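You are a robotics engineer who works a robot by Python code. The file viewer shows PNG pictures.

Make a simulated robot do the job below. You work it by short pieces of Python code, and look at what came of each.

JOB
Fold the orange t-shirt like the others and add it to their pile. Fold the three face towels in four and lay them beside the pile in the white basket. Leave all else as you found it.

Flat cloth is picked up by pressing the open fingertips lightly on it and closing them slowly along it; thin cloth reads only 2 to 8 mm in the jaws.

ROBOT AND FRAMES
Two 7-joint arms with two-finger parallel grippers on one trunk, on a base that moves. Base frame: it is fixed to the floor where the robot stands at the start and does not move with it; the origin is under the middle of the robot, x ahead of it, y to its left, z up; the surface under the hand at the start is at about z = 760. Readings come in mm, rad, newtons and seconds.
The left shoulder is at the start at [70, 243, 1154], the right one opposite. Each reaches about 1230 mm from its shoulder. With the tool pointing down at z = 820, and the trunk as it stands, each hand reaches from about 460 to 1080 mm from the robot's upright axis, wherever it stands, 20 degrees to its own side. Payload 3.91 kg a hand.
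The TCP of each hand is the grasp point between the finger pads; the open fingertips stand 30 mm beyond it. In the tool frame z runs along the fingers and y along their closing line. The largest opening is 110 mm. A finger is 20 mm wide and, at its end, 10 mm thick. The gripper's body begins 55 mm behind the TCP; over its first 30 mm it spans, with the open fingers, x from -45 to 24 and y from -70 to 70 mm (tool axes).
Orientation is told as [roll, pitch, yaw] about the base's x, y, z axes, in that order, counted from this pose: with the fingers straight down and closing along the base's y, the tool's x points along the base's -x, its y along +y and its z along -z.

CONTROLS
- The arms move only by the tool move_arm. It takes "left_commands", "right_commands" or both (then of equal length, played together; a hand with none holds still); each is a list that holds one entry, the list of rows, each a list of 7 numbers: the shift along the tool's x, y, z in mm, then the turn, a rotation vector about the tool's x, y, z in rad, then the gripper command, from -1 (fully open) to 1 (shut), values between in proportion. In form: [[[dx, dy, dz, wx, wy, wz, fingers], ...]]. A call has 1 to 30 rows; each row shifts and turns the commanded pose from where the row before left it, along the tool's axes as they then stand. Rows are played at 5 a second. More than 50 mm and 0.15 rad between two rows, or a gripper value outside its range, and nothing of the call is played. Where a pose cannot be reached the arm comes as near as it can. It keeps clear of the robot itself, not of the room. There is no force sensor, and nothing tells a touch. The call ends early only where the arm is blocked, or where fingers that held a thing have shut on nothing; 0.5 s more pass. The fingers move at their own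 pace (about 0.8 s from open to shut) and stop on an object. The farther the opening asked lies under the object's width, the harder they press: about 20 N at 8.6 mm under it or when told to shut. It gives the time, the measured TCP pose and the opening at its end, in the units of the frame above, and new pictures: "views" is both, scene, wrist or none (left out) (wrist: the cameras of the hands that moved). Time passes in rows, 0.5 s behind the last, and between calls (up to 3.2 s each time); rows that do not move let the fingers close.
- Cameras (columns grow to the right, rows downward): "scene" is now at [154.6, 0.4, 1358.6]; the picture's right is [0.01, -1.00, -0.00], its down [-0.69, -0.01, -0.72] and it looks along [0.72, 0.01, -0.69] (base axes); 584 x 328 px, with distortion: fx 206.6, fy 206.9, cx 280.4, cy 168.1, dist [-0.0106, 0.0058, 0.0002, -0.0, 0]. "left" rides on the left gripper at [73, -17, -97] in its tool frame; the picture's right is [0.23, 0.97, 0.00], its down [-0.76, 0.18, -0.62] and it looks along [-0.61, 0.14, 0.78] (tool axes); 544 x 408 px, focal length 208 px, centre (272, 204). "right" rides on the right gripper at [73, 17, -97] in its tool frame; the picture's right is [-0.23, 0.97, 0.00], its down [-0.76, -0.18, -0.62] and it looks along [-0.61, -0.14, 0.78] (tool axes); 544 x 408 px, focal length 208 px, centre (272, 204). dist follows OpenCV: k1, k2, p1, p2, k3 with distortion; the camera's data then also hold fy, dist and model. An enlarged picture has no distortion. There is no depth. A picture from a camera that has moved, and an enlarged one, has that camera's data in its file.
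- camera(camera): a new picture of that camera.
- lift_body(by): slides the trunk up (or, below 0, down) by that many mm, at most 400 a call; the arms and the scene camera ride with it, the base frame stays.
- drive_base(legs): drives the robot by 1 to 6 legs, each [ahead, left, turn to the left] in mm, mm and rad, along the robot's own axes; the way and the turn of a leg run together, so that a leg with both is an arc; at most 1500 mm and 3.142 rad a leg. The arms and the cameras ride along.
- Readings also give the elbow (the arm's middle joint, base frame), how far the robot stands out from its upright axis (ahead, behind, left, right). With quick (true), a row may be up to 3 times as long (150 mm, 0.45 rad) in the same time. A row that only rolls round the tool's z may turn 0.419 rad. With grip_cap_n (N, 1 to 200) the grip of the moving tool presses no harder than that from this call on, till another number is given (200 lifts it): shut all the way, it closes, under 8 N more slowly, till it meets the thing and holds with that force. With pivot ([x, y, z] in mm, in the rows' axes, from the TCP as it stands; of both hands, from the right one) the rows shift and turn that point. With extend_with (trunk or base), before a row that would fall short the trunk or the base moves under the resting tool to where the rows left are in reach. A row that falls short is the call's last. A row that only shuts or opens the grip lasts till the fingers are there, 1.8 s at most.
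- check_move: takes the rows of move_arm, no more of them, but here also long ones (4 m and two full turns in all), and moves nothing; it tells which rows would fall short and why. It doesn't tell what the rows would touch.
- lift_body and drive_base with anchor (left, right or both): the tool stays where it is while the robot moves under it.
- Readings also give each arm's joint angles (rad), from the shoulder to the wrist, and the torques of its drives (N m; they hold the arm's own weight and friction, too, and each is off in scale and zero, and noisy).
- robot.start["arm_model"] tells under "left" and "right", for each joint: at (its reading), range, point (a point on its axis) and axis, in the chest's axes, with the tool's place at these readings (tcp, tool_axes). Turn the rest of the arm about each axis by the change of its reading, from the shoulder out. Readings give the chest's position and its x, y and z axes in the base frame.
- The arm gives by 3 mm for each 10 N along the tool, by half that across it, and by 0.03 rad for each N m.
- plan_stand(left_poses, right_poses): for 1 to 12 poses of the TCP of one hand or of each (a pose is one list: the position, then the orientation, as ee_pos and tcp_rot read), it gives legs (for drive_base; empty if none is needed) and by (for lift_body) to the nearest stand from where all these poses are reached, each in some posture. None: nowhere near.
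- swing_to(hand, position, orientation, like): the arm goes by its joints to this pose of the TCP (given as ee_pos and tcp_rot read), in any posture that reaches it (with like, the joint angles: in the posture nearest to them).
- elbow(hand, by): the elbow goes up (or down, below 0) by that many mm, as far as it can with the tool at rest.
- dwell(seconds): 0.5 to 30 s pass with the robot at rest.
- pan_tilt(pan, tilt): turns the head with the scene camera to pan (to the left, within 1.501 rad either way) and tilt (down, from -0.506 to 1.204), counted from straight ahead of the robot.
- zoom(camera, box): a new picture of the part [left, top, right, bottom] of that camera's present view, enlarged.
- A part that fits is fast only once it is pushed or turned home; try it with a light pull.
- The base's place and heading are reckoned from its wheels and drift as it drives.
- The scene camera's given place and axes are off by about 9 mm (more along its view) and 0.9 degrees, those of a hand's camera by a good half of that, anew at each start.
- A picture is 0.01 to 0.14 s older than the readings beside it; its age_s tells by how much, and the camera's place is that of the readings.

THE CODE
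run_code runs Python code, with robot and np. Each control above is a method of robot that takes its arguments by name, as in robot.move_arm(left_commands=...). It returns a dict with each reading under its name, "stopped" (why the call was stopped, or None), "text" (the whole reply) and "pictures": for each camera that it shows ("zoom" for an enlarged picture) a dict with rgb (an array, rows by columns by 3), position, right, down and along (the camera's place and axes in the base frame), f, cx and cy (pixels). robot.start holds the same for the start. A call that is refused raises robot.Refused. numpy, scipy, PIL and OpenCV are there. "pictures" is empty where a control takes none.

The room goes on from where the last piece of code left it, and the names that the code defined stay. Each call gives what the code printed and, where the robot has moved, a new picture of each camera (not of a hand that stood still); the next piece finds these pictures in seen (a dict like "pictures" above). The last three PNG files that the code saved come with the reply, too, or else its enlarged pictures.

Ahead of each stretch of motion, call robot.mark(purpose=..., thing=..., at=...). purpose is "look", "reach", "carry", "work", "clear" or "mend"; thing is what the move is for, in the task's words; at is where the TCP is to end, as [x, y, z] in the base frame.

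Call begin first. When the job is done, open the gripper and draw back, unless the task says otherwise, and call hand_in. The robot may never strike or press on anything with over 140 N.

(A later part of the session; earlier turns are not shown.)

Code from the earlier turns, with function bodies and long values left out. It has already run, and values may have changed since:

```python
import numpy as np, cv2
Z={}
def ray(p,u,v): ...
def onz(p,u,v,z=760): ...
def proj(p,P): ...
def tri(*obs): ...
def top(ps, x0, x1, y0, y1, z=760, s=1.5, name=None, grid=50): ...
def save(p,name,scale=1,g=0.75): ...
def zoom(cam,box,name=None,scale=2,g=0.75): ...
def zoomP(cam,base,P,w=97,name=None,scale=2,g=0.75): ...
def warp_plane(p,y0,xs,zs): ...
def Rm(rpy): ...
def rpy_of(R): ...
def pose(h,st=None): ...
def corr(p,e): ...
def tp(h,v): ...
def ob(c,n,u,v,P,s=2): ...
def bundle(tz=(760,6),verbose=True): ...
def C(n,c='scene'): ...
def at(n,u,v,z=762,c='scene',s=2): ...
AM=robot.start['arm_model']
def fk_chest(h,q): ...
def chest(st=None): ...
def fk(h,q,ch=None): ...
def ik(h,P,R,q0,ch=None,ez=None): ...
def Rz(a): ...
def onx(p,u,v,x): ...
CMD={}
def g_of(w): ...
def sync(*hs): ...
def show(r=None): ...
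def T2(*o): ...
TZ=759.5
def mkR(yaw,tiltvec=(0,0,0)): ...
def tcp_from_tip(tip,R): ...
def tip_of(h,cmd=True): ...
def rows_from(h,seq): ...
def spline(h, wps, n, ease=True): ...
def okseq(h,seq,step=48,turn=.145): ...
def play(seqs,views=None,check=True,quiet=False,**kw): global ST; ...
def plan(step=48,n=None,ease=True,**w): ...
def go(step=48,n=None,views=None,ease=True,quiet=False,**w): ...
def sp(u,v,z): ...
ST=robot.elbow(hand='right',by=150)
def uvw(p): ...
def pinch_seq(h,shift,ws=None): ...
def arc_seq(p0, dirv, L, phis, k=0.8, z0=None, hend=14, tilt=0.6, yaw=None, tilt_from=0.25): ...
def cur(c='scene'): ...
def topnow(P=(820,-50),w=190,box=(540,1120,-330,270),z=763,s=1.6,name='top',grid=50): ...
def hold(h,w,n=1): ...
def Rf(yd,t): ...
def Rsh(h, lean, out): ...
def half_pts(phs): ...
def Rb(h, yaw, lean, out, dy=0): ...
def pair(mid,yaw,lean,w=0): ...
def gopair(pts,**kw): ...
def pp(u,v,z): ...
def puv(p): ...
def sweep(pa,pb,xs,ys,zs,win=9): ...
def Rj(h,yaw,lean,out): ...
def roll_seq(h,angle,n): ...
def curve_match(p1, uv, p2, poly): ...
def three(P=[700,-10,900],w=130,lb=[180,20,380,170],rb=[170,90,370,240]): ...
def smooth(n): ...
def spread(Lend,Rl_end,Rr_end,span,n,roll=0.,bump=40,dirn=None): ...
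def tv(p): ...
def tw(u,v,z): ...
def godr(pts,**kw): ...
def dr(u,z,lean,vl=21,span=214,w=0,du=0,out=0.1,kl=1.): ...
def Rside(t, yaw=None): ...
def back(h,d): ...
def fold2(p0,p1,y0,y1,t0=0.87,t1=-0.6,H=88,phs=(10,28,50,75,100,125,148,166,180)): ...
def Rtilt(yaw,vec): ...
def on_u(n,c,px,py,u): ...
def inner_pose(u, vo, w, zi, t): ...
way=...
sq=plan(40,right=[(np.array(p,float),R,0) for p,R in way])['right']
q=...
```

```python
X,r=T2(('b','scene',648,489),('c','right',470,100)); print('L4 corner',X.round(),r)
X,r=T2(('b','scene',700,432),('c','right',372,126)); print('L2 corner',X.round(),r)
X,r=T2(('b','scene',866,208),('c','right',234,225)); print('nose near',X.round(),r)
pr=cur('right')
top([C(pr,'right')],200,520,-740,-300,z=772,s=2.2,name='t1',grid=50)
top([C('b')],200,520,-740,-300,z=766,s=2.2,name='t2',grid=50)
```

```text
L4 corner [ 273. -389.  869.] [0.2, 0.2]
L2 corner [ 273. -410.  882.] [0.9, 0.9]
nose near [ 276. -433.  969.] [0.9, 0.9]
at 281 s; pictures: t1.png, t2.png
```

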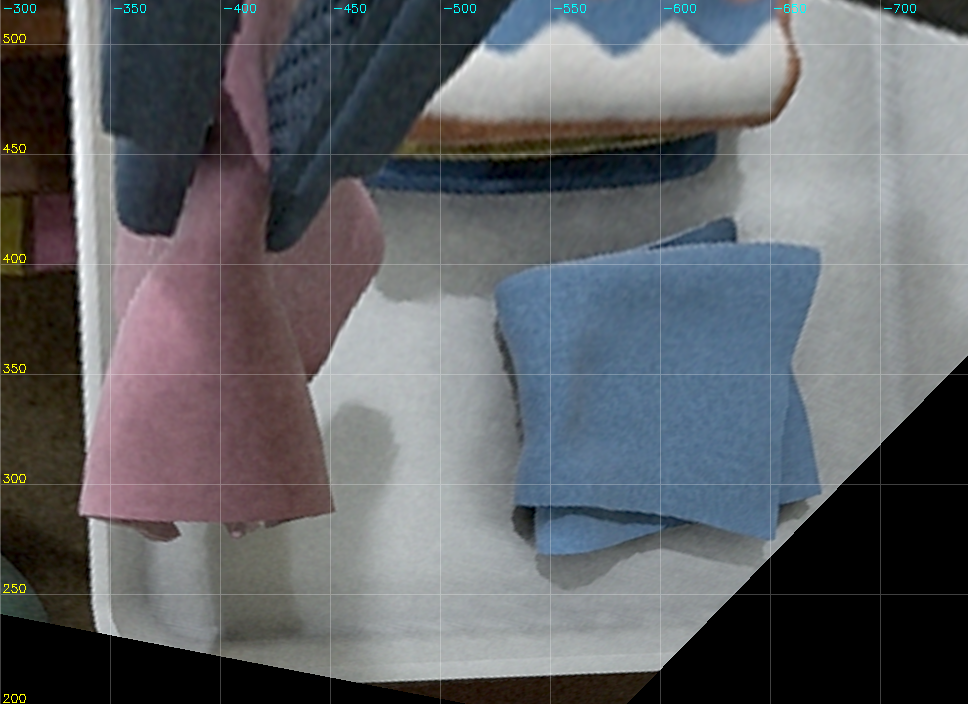

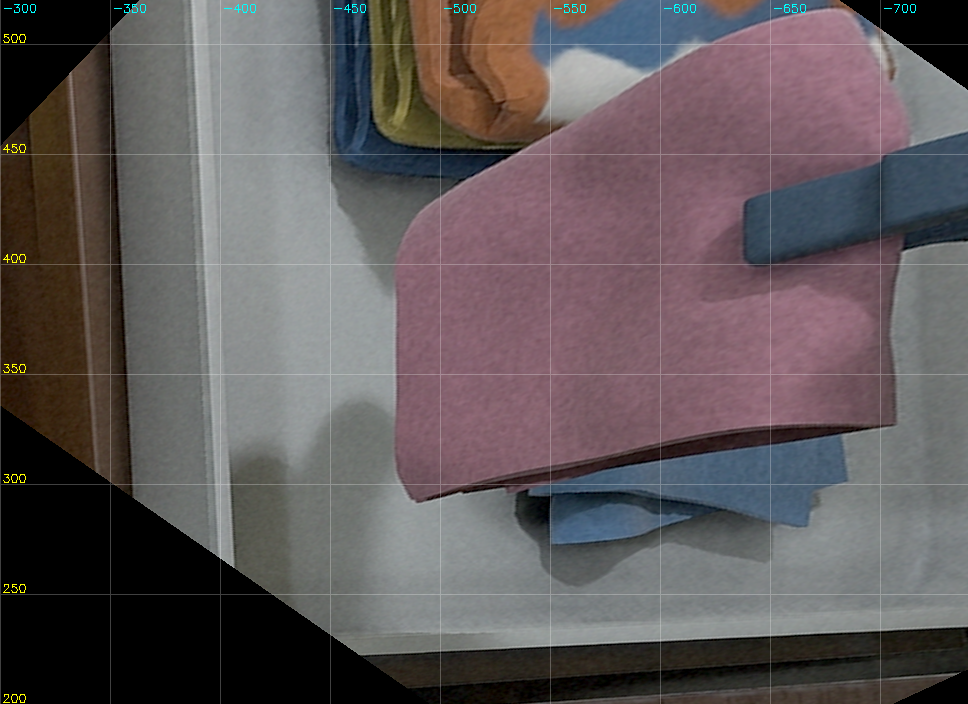

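```python
go(right=[(np.array([339,y,z],float),Rside(t,0.02),0) for y,z,t in [(-401,908,-0.36),(-408,877,-0.42),(-435,848,-0.47),(-467,813,-0.52),(-493,783,-0.55)]],step=24,views='both')
zoom('right',[170,30,430,225],'c'); zoomP('scene',cur(),[338,-460,790],100,'b')
```

```text
t 283.9 stopped None
  left [763.6, 352.5, 932.2] [0.004, -0.506, -1.506] open 40.6 err [-2.2  1.   0.9] elbow [454.0, 847.0, 1134.0] q [1.95, 1.66, -2.05, 2.21, 1.75, -1.07, -0.58]
  right [336.6, -508.1, 810.9] [0.541, 0.004, 0.021] open 11.2 err [-2.7  0.6  2.3] elbow [-135.0, -602.0, 1149.0] q [1.71, 1.48, -2.08, 1.98, 2.0, -1.25, -0.13]
at 285 s; pictures: scene, right, c.png, b.png
```

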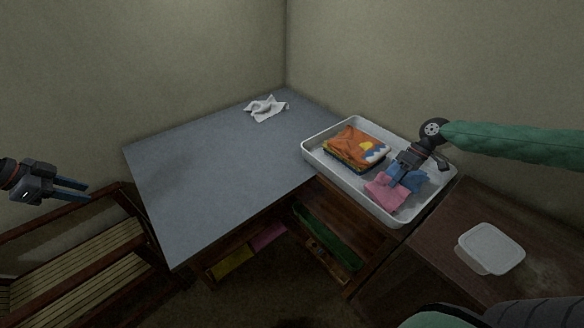

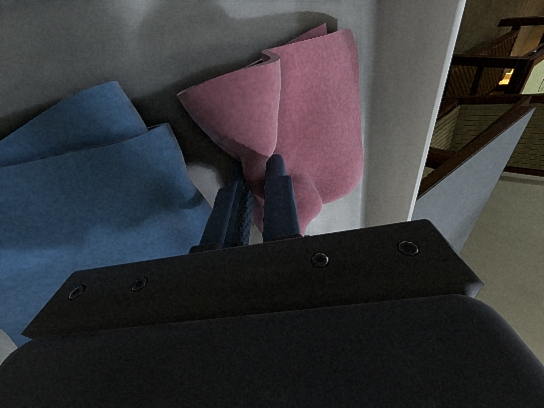

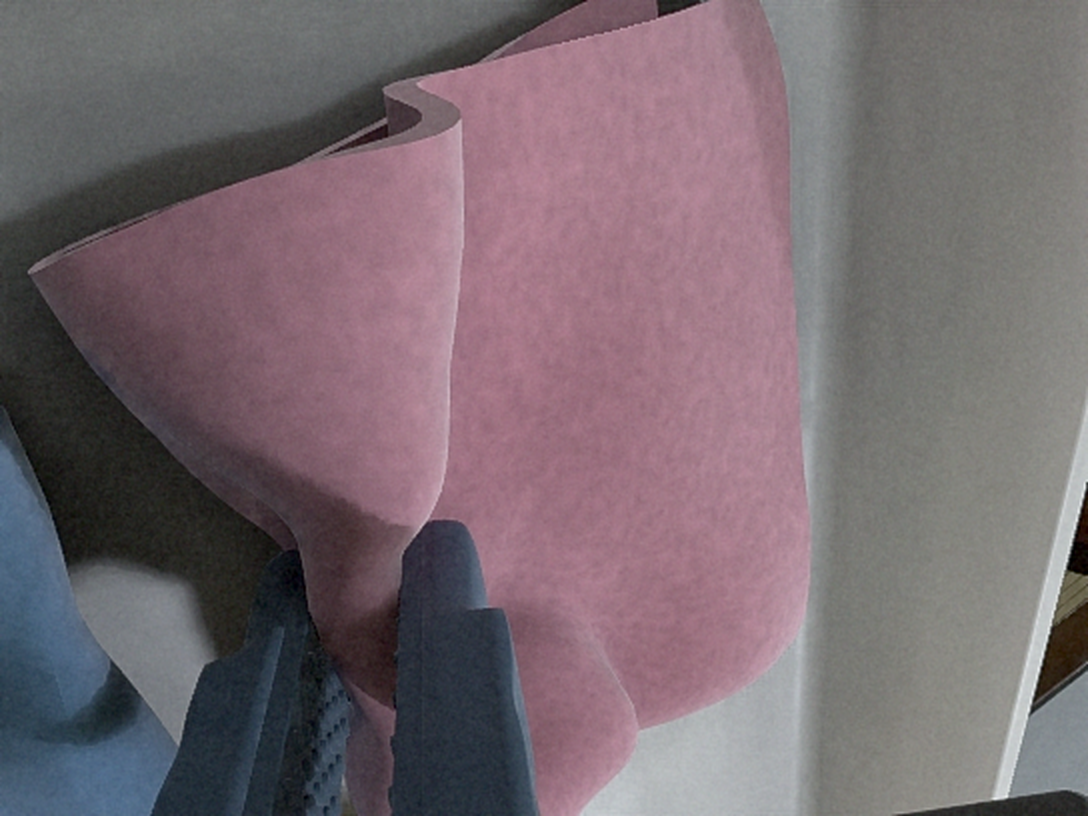

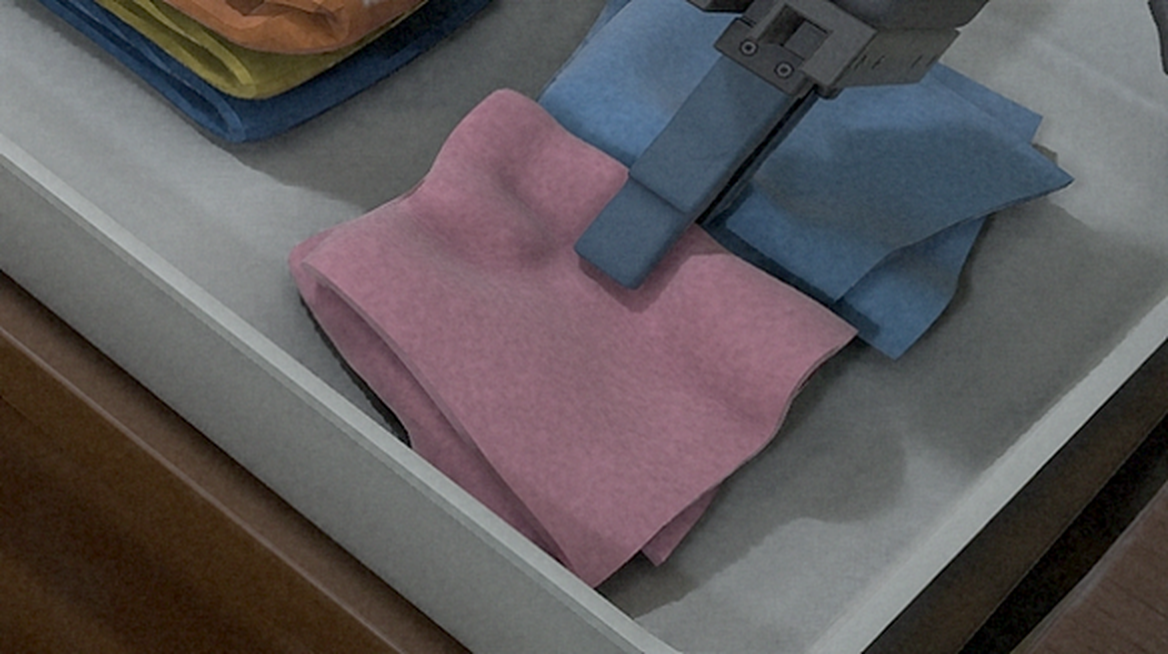

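```python
robot.mark(purpose='clear',thing='pink face towel',at=[400,-500,960])
R=CMD['right'][1]
play({'right':[(tcp_from_tip([339,-493,785],R),R,24),(tcp_from_tip([339,-494,787],R),R,34)]},quiet=True)
go(right=[(np.array([339,-510,803.]),R,34),(np.array([340,-530,840.]),Rside(-0.42,0.02),34),(np.array([400,-490,935.]),Rside(-0.1,0.02),34)],step=36,views='both')
zoom('right',[130,0,390,195],'c'); zoomP('scene',cur(),[338,-460,790],100,'b')
top([C(cur('right'),'right')],200,520,-740,-300,z=776,s=2.2,name='t1',grid=50)
```

```text
t 289.4 stopped None
  left [763.5, 352.5, 932.3] [0.004, -0.506, -1.506] open 40.6 err [-2.3  1.   1. ] elbow [453.0, 848.0, 1133.0] q [1.95, 1.66, -2.05, 2.21, 1.75, -1.07, -0.58]
  right [397.9, -491.6, 967.2] [0.096, 0.003, 0.016] open 34.2 err [-2.2  1.4  2.3] elbow [-96.0, -612.0, 1185.0] q [1.93, 1.4, -1.95, 2.14, 1.7, -1.49, 0.26]
at 289 s; pictures: scene, right, c.png, b.png, t1.png
```

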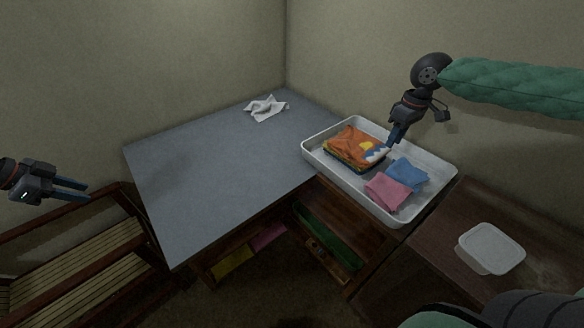

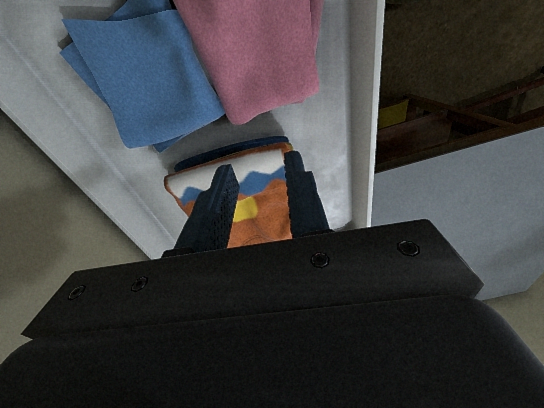

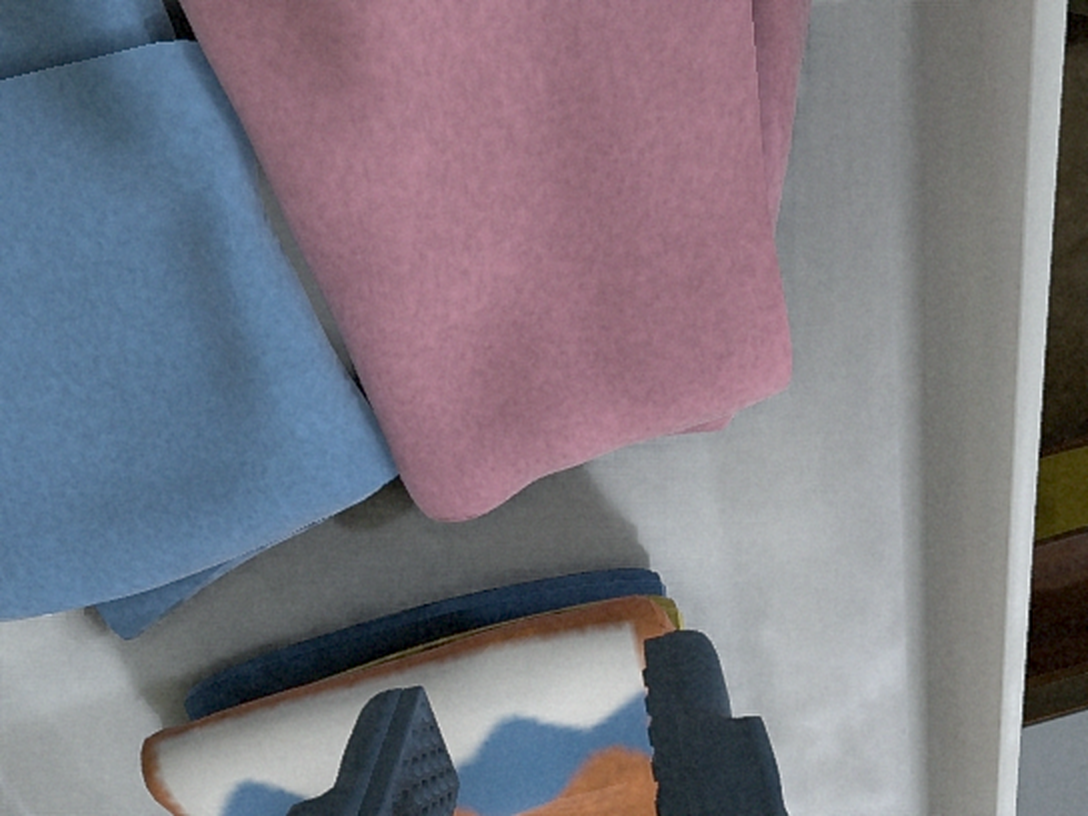

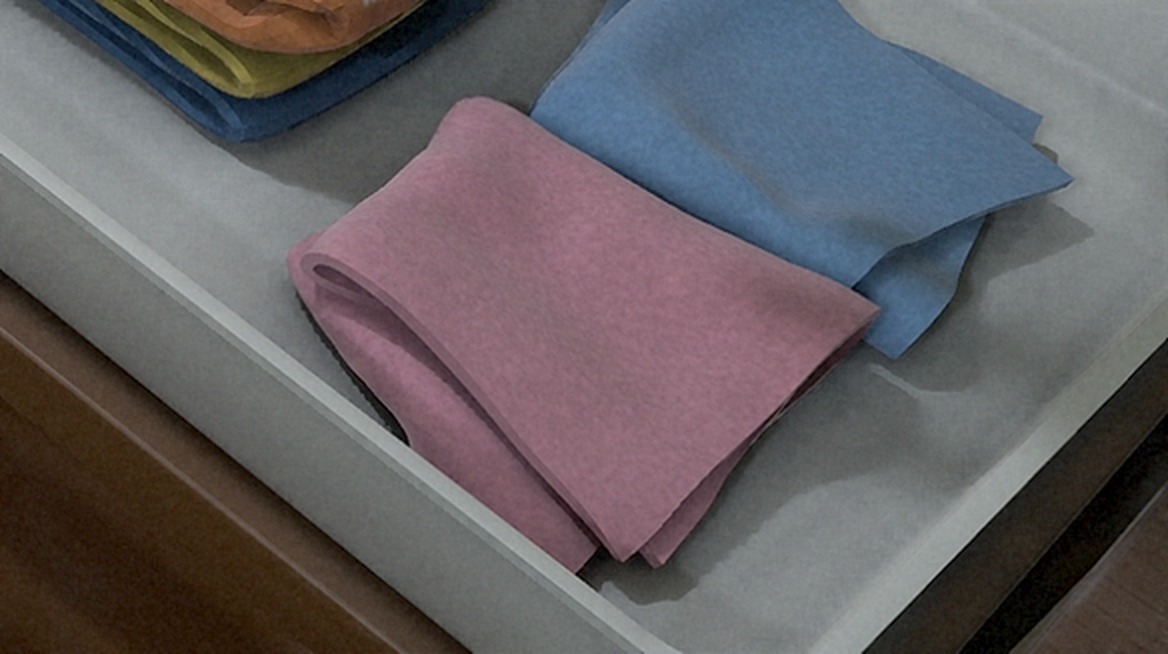

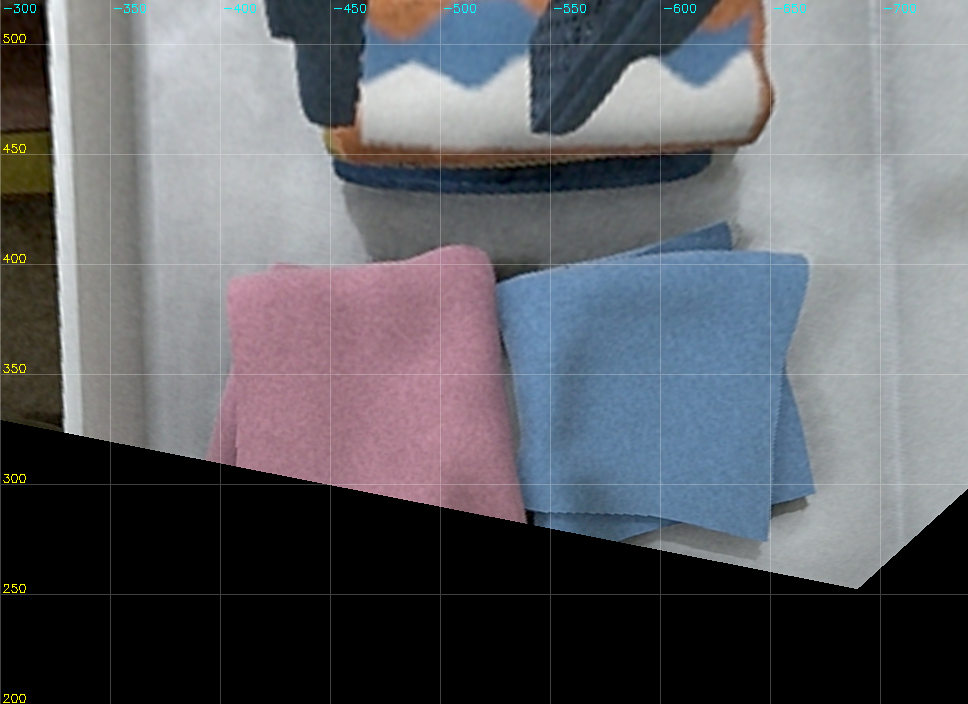

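```python
zoomP('scene',cur(),[1080,-420,770],70,'b')
top([C('b')],900,1250,-600,-250,z=763,s=2.6,name='t1',grid=50)
```

```text
at 289 s; pictures: b.png, t1.png
```

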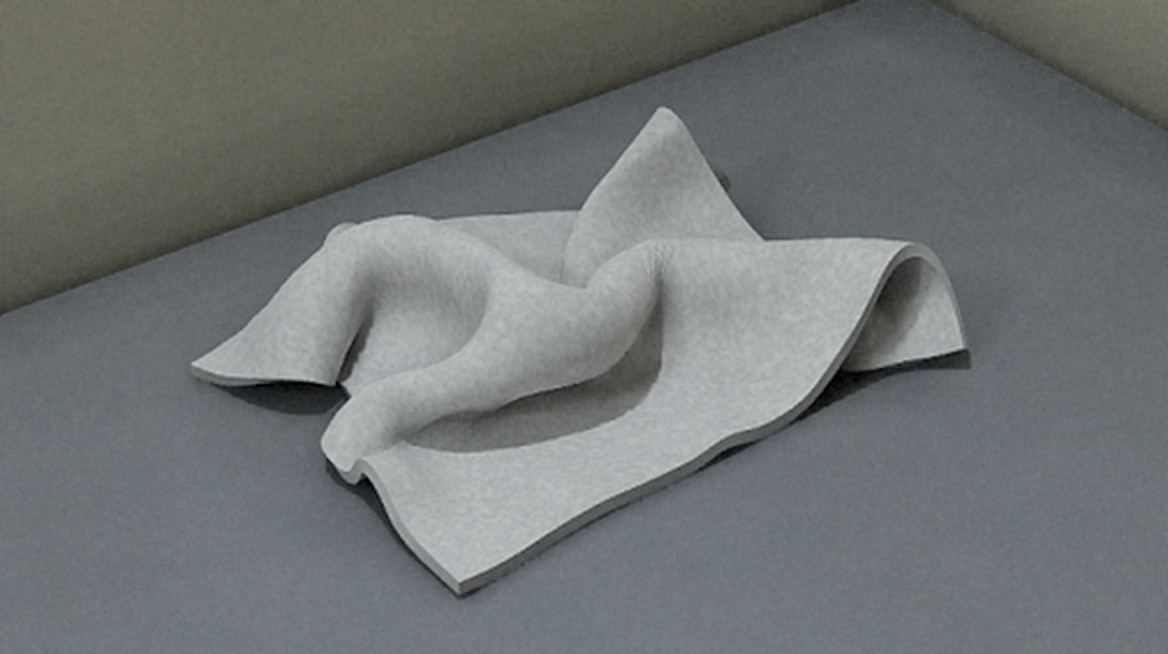

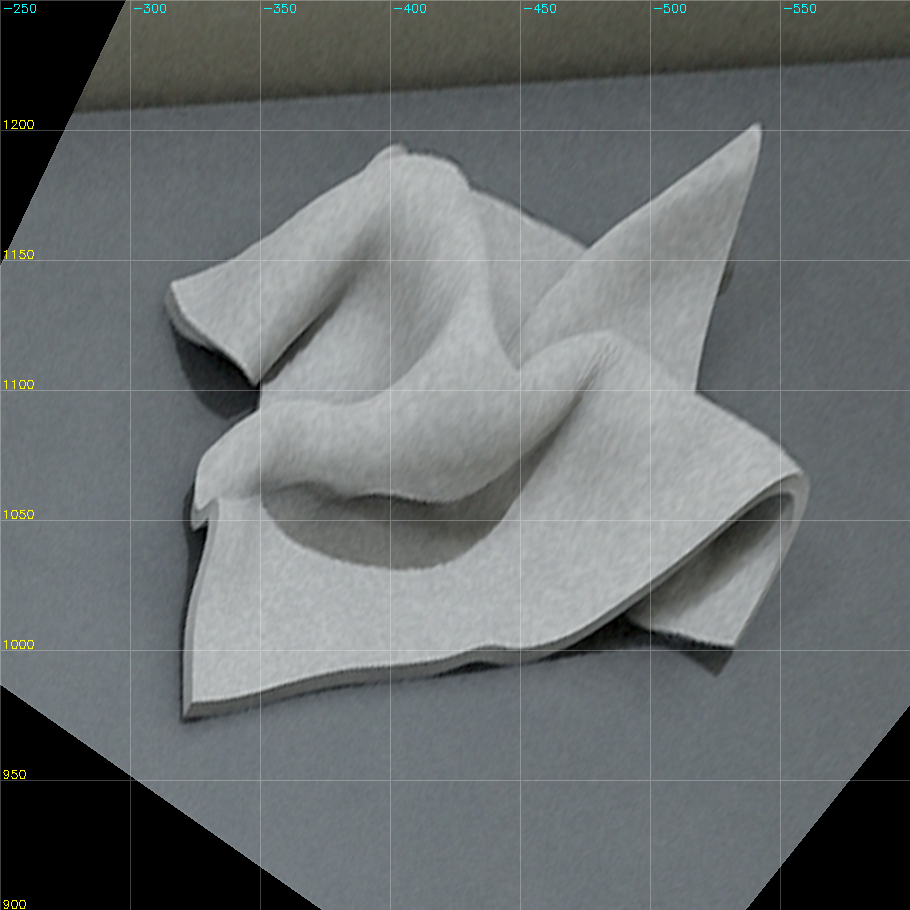

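```python
RW=Rside(0.085,0.0)
robot.mark(purpose='reach',thing='white face towel',at=[992,-332,788])
go(right=[(np.array([700,-420,935.]),Rside(0,0.01),34),(np.array([940,-345,870.]),Rside(0.07,0),34),(np.array([992,-330,812.]),RW,34)],views='both')
zoom('right',[170,40,370,190],'c'); zoomP('scene',cur(),[1030,-370,780],70,'b')
```

```text
t 294.3 stopped None
  left [764.1, 353.3, 931.9] [0.004, -0.508, -1.506] open 40.6 err [-1.7  1.8  0.6] elbow [451.0, 849.0, 1132.0] q [1.96, 1.66, -2.04, 2.22, 1.74, -1.08, -0.56]
  right [990.1, -327.2, 842.8] [-0.084, 0.002, -0.002] open 34.2 err [-1.9  0.3  0.9] elbow [492.0, -352.0, 1142.0] q [1.57, 0.14, -1.88, 0.76, 1.71, -1.36, 0.18]
at 294 s; pictures: scene, right, c.png, b.png
```

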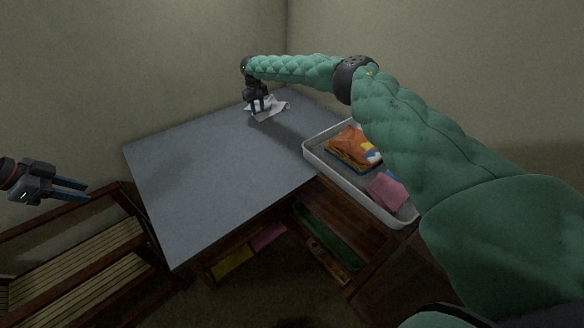

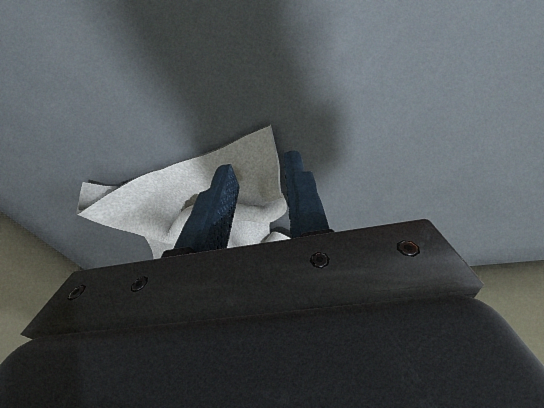

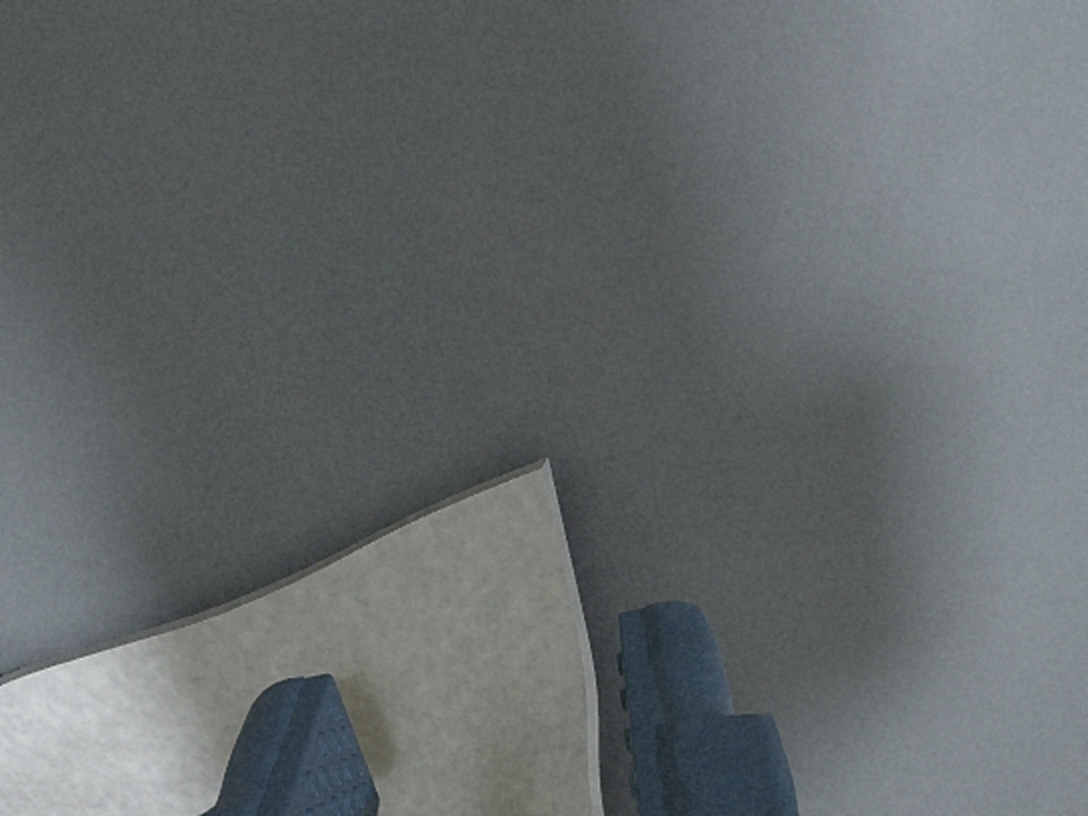

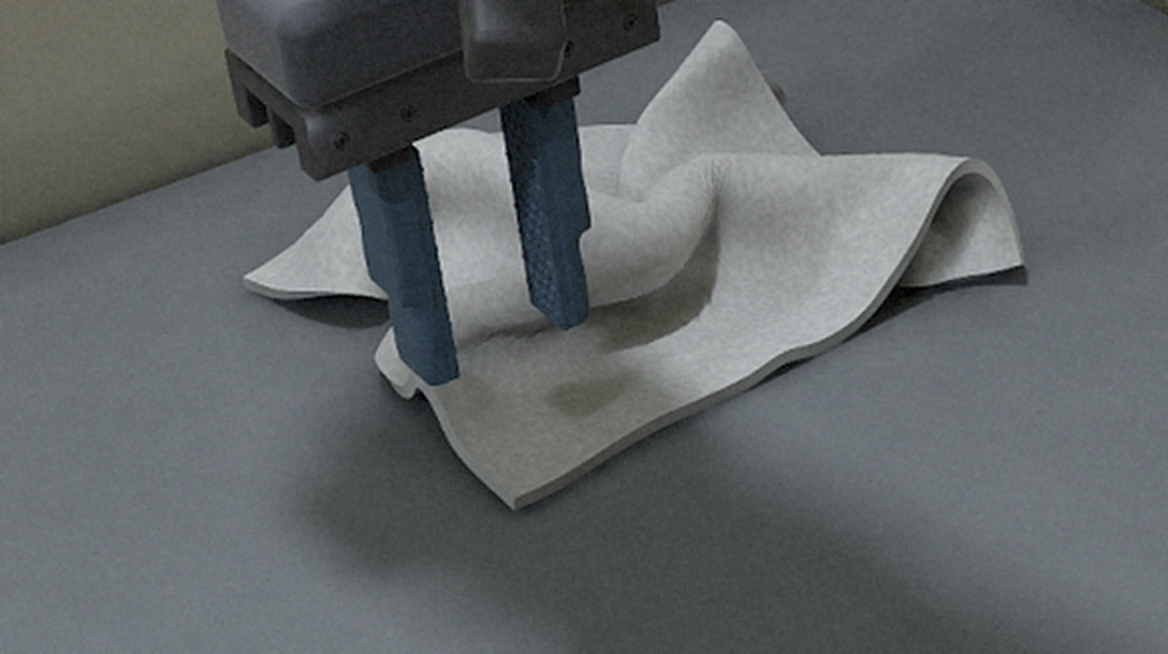

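```python
X,r=T2(('b','scene',517,497),('c','right',545,467)); print(X.round(1),r)
print([at('c',*uv,X[2],'right') for uv in [(549,460),(570,555),(590,650),(420,518),(300,575)]])
print(tip_of('right',False))
```

```text
[ 976.7 -323.5  765.3] [0.2, 0.2]
[array([ 975.7, -322.9,  765.3]), array([ 990.6, -323. ,  765.3]), array([1007.1, -323.2,  765.3]), array([ 980.4, -344.6,  765.3]), array([ 985.6, -366.6,  765.3])]
[ 990.03517764 -329.71691291  812.90583757]
at 294 s; pictures: none, as the robot has not moved
```

```python
go(right=[(np.array([993,-336.5,TZ-1.5]),RW,34)],step=20)
play({'right':pinch_seq('right',[0,-5,0])},views='both')
zoom('right',[170,70,370,220],'c'); zoomP('scene',cur(),[1030,-370,780],70,'b')
```

```text
t 295.5 stopped None
  left [763.4, 353.7, 932.2] [0.005, -0.508, -1.506] open 40.6 err [-2.4  2.2  0.9] elbow [452.0, 848.0, 1132.0] q [1.96, 1.66, -2.04, 2.22, 1.74, -1.08, -0.56]
  right [990.3, -333.1, 793.6] [-0.082, 0.0, 0.0] open 34.2 err [-2.7  0.9  5.7] elbow [497.0, -339.0, 1113.0] q [1.52, 0.12, -1.92, 0.7, 1.73, -1.31, 0.14]
t 296.9 stopped None
  left [764.1, 353.3, 931.8] [0.004, -0.508, -1.506] open 40.6 err [-1.7  1.8  0.5] elbow [452.0, 848.0, 1132.0] q [1.96, 1.66, -2.04, 2.22, 1.74, -1.08, -0.56]
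  right [991.1, -339.7, 793.7] [-0.096, -0.002, -0.002] open 6.2 err [-1.9 -0.7  5.8] elbow [497.0, -339.0, 1113.0] q [1.52, 0.12, -1.92, 0.69, 1.72, -1.31, 0.14]
at 297 s; pictures: scene, right, c.png, b.png
```

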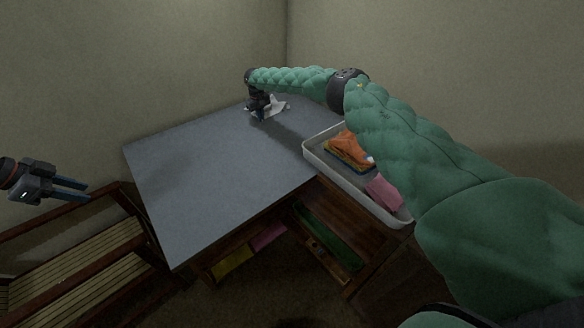

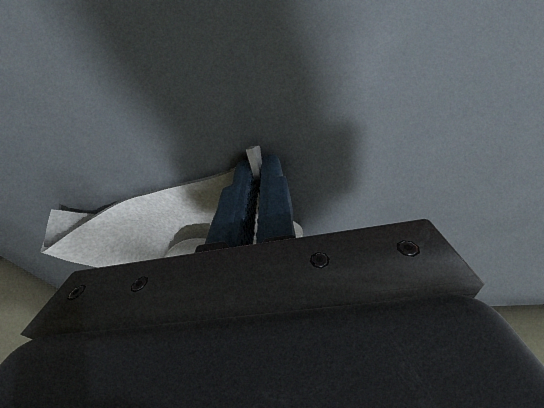

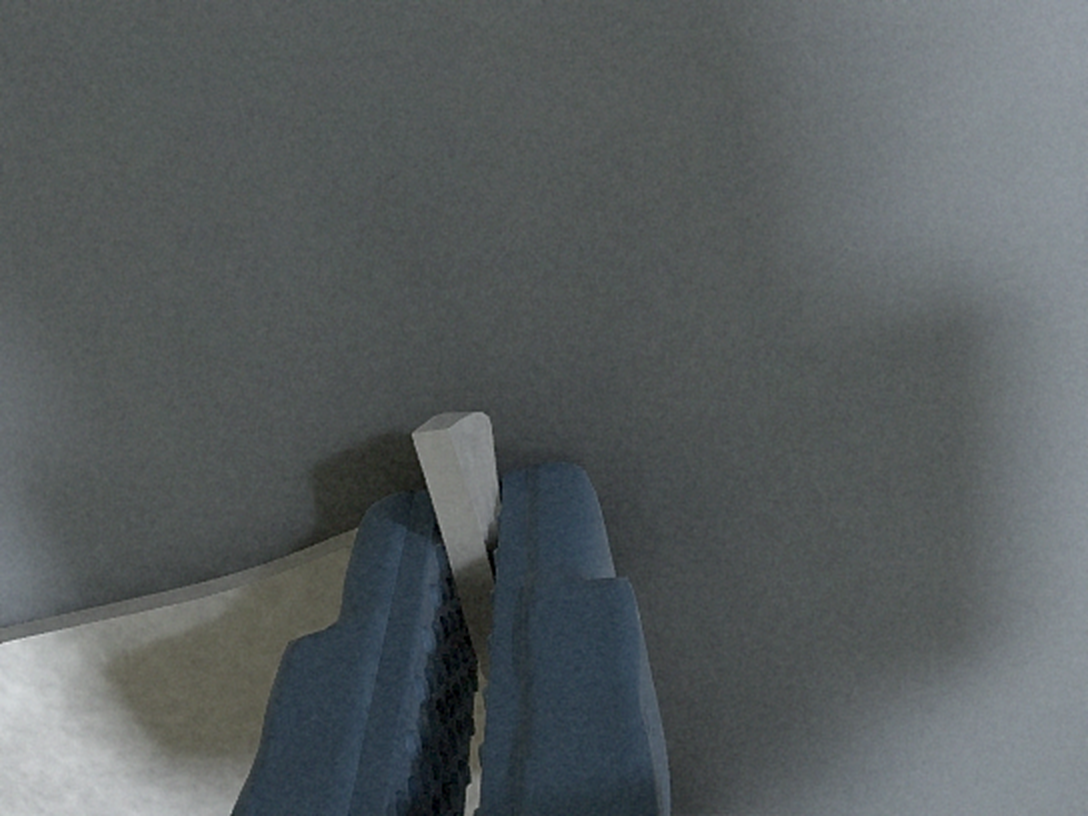

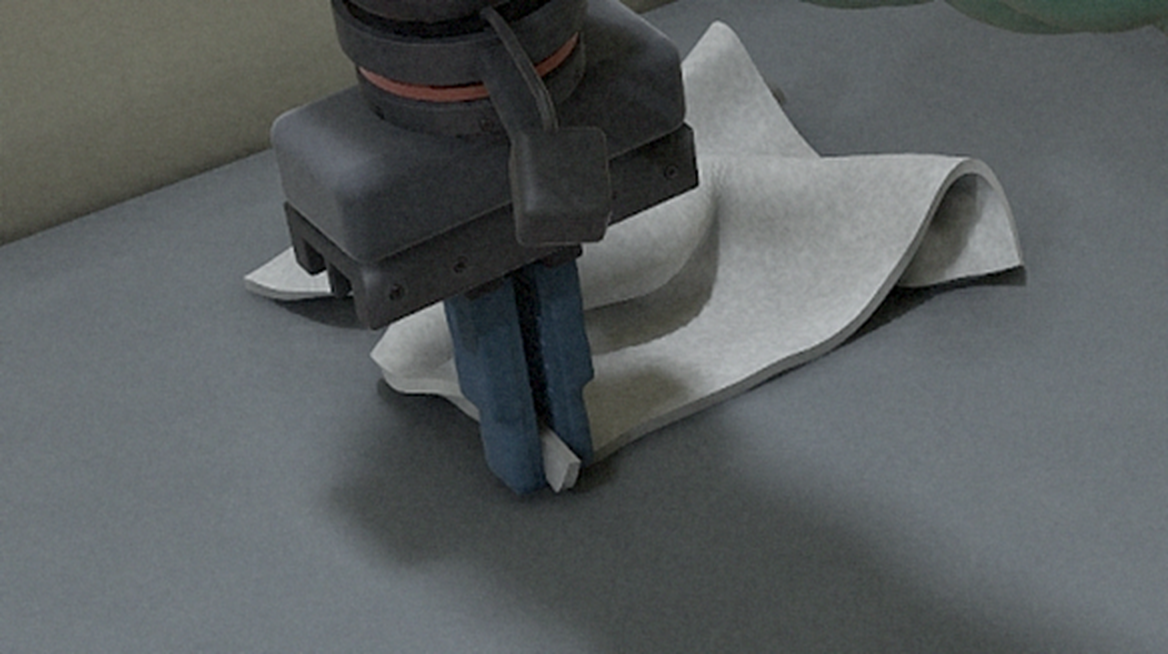

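```python
robot.mark(purpose='work',thing='white face towel',at=[752,-20,1100])
go(right=[(np.array([990,-340,805.]),mkR(0.05,[-0.06,0,0]),0),(np.array([950,-300,930.]),mkR(0.45),0),(np.array([860,-170,1055.]),mkR(1.05),0),(np.array([765,-38,1097.]),mkR(1.52),0),(np.array([752,-20,1070.]),mkR(np.pi/2),0)],step=36,views='both')
zoomP('scene',cur(),[752,-20,930],190,'b'); Z['a']=cur('left'); save(Z['a'],'a',2,0.75); zoom('right',[130,30,390,225],'c')
```

```text
t 302.0 stopped None
  left [764.0, 353.4, 931.9] [0.004, -0.508, -1.506] open 40.6 err [-1.8  1.9  0.6] elbow [453.0, 848.0, 1133.0] q [1.95, 1.66, -2.04, 2.22, 1.74, -1.07, -0.56]
  right [749.9, -18.2, 1101.1] [0.0, 0.002, 1.573] open 3.1 err [-2.1  1.8  1.1] elbow [426.0, -409.0, 1307.0] q [1.87, 0.29, -1.66, 1.72, 1.85, -1.53, -0.61]
at 304 s; pictures: scene, right, b.png, a.png, c.png
```

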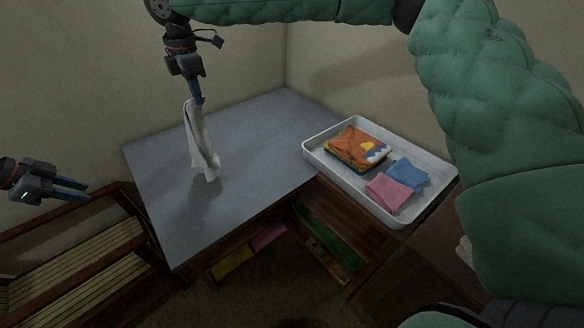

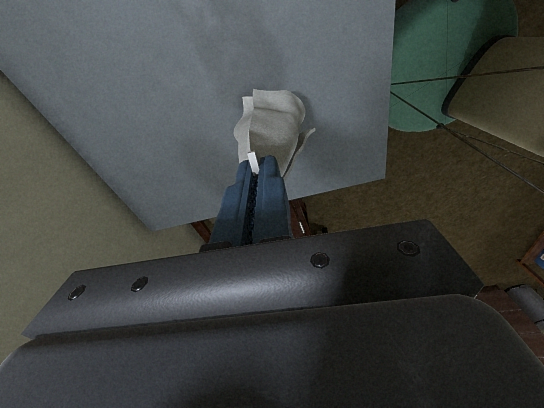

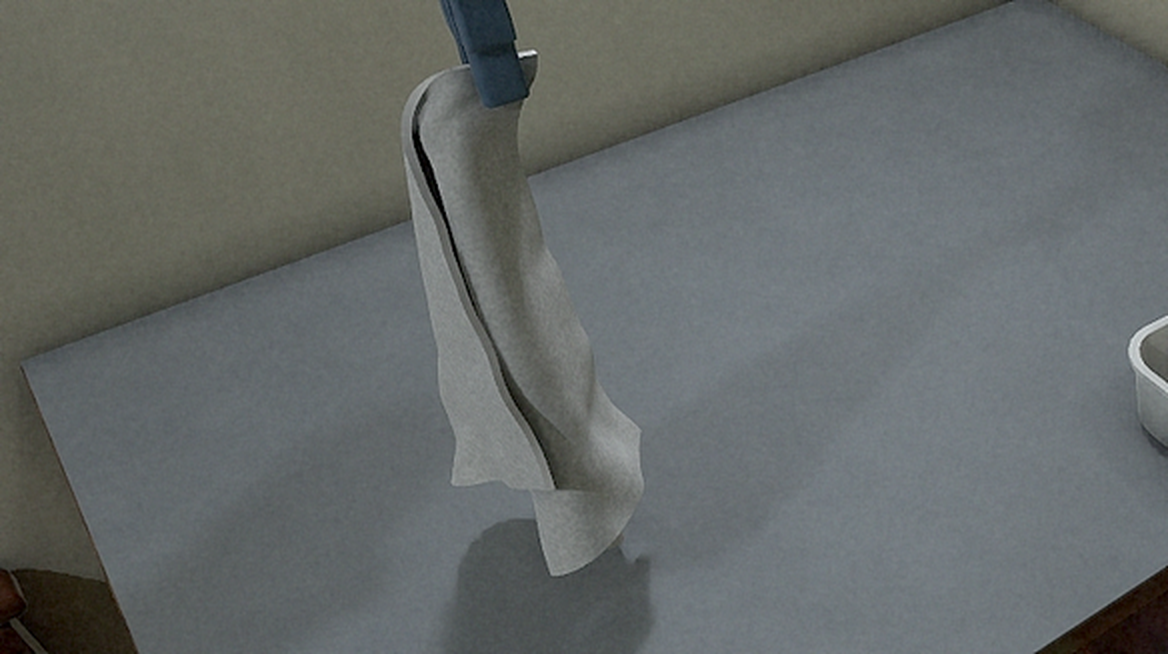

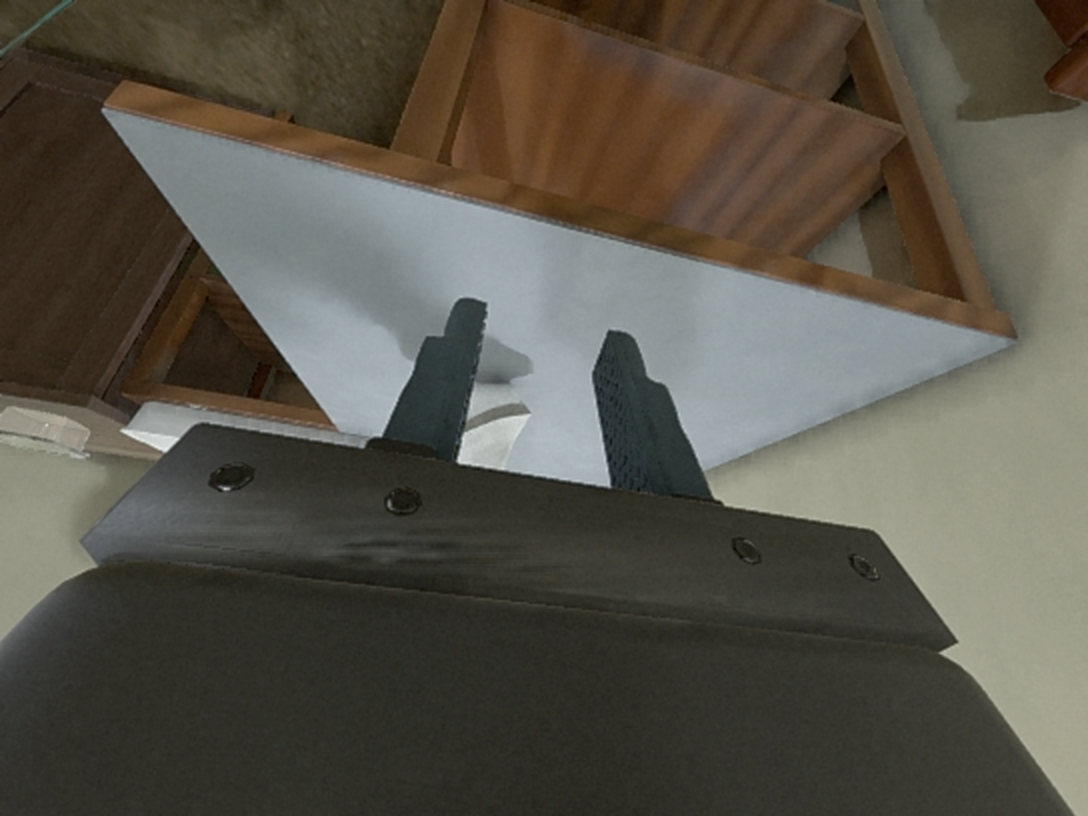

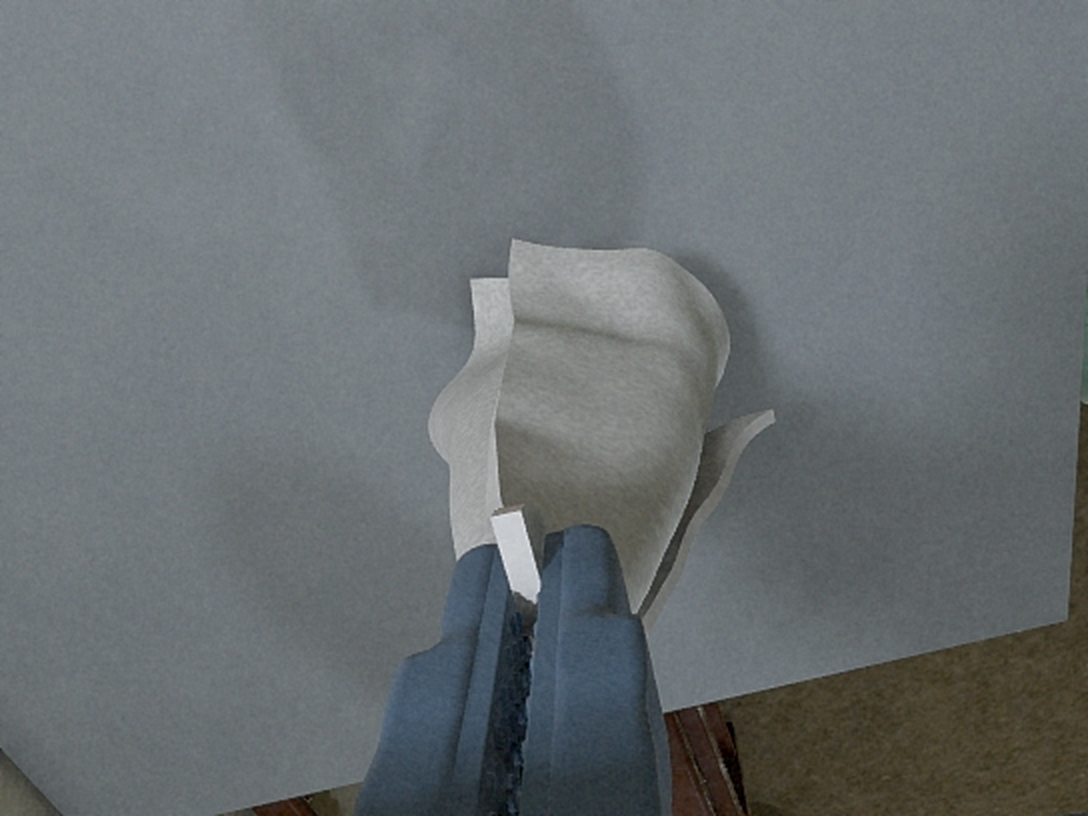

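```python
X,r=T2(('b','scene',554,489),('c','right',774,415)); print('D',X.round(1),r)
X2,r=T2(('b','scene',641,430),('c','right',513,240)); print('B',X2.round(1),r)
zoomP('scene',cur(),[730,-10,870],90,'b'); zoom('right',[260,100,340,190],'c')
```

```text
D [686.8  28.2 893.2] [0.3, 0.3]
B [765.  -38.  837.8] [3.6, 3.6]
at 305 s; pictures: b.png, c.png
```

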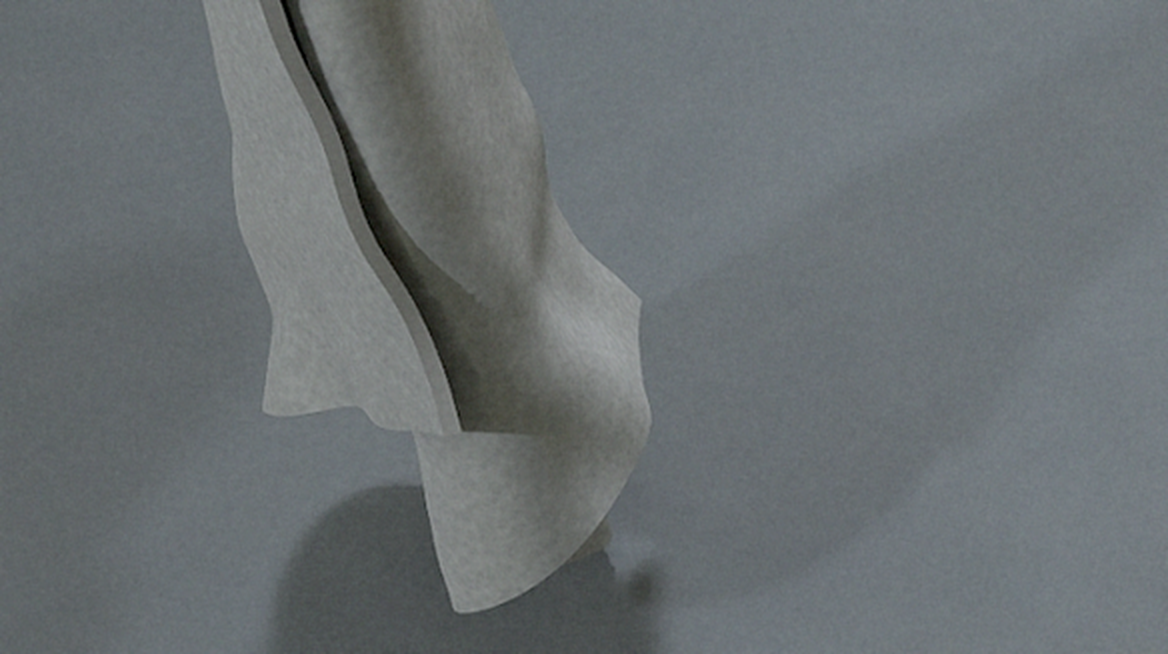

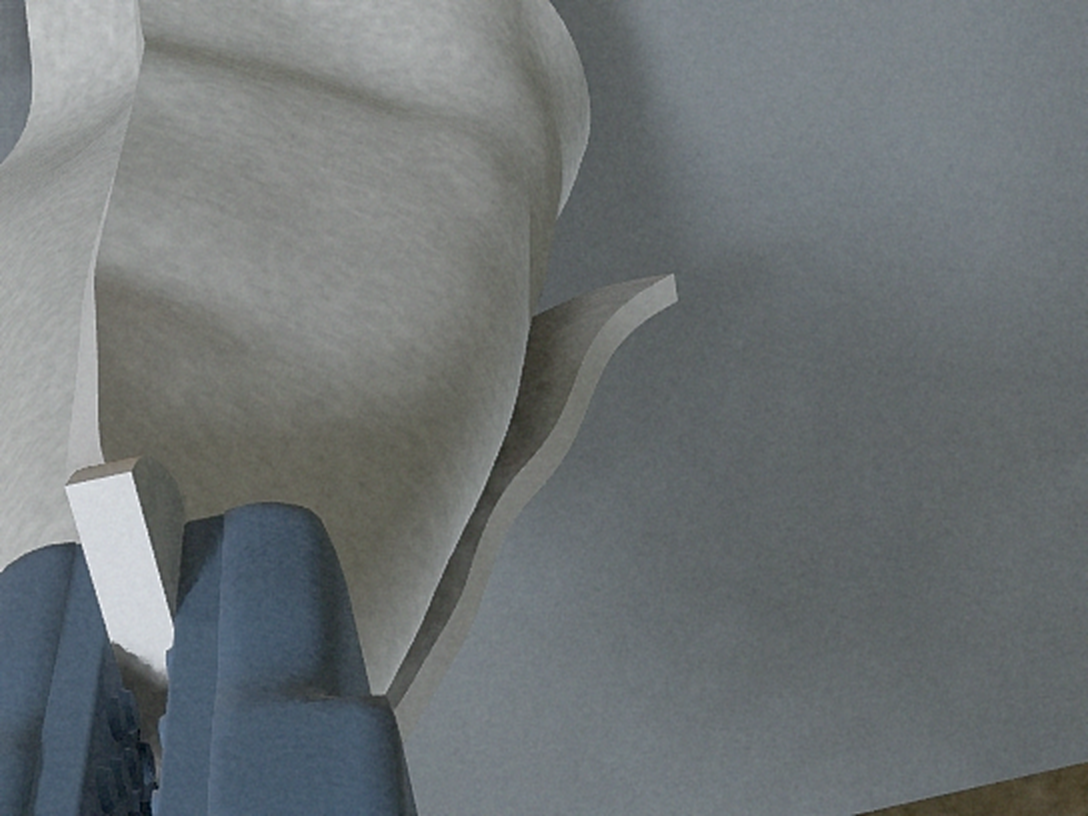

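```python
poly_b=[(452,432),(437,380),(415,325),(385,275),(358,225),(340,165),(322,115),(295,60),(272,0)]
for uv in [(676,288),(640,312),(605,345),(580,400),(550,455),(510,505),(480,570),(450,635),(405,715)]:
    print(uv,curve_match(('c','right'),uv,('b','scene'),poly_b))
poly_s=[(462,432),(430,431),(385,428),(365,408),(330,409),(290,415),(263,412)]
for uv in [(672,275),(630,280),(590,292),(535,317)]:
    print('side',uv,curve_match(('c','right'),uv,('b','scene'),poly_s))
```

```text
(676, 288) (array([687.9,  32.2, 893.5]), 0.1)
(640, 312) (array([695. ,  30.4, 904.1]), 0.0)
(605, 345) (array([702. ,  29.8, 915.7]), 0.0)
(580, 400) (array([707.7,  31.4, 929.5]), 0.0)
(550, 455) (array([713.8,  32.2, 944.1]), 0.0)
(510, 505) (array([720.8,  30.4, 960.6]), 0.0)
(480, 570) (array([726.2,  30.5, 976.9]), 0.0)
(450, 635) (array([731.1,  30.3, 992. ]), 0.0)
(405, 715) (array([736.3,  33.3, 995.5]), 4.5)
side (672, 275) (array([688.1,  30.3, 892.2]), 0.0)
side (630, 280) (array([694.4,  31.4, 887.7]), 0.0)
side (590, 292) (array([700.6,  33.5, 883.6]), 0.0)
side (535, 317) (array([709.9,  37.6, 878.6]), 0.0)
at 305 s; pictures: none, as the robot has not moved
```

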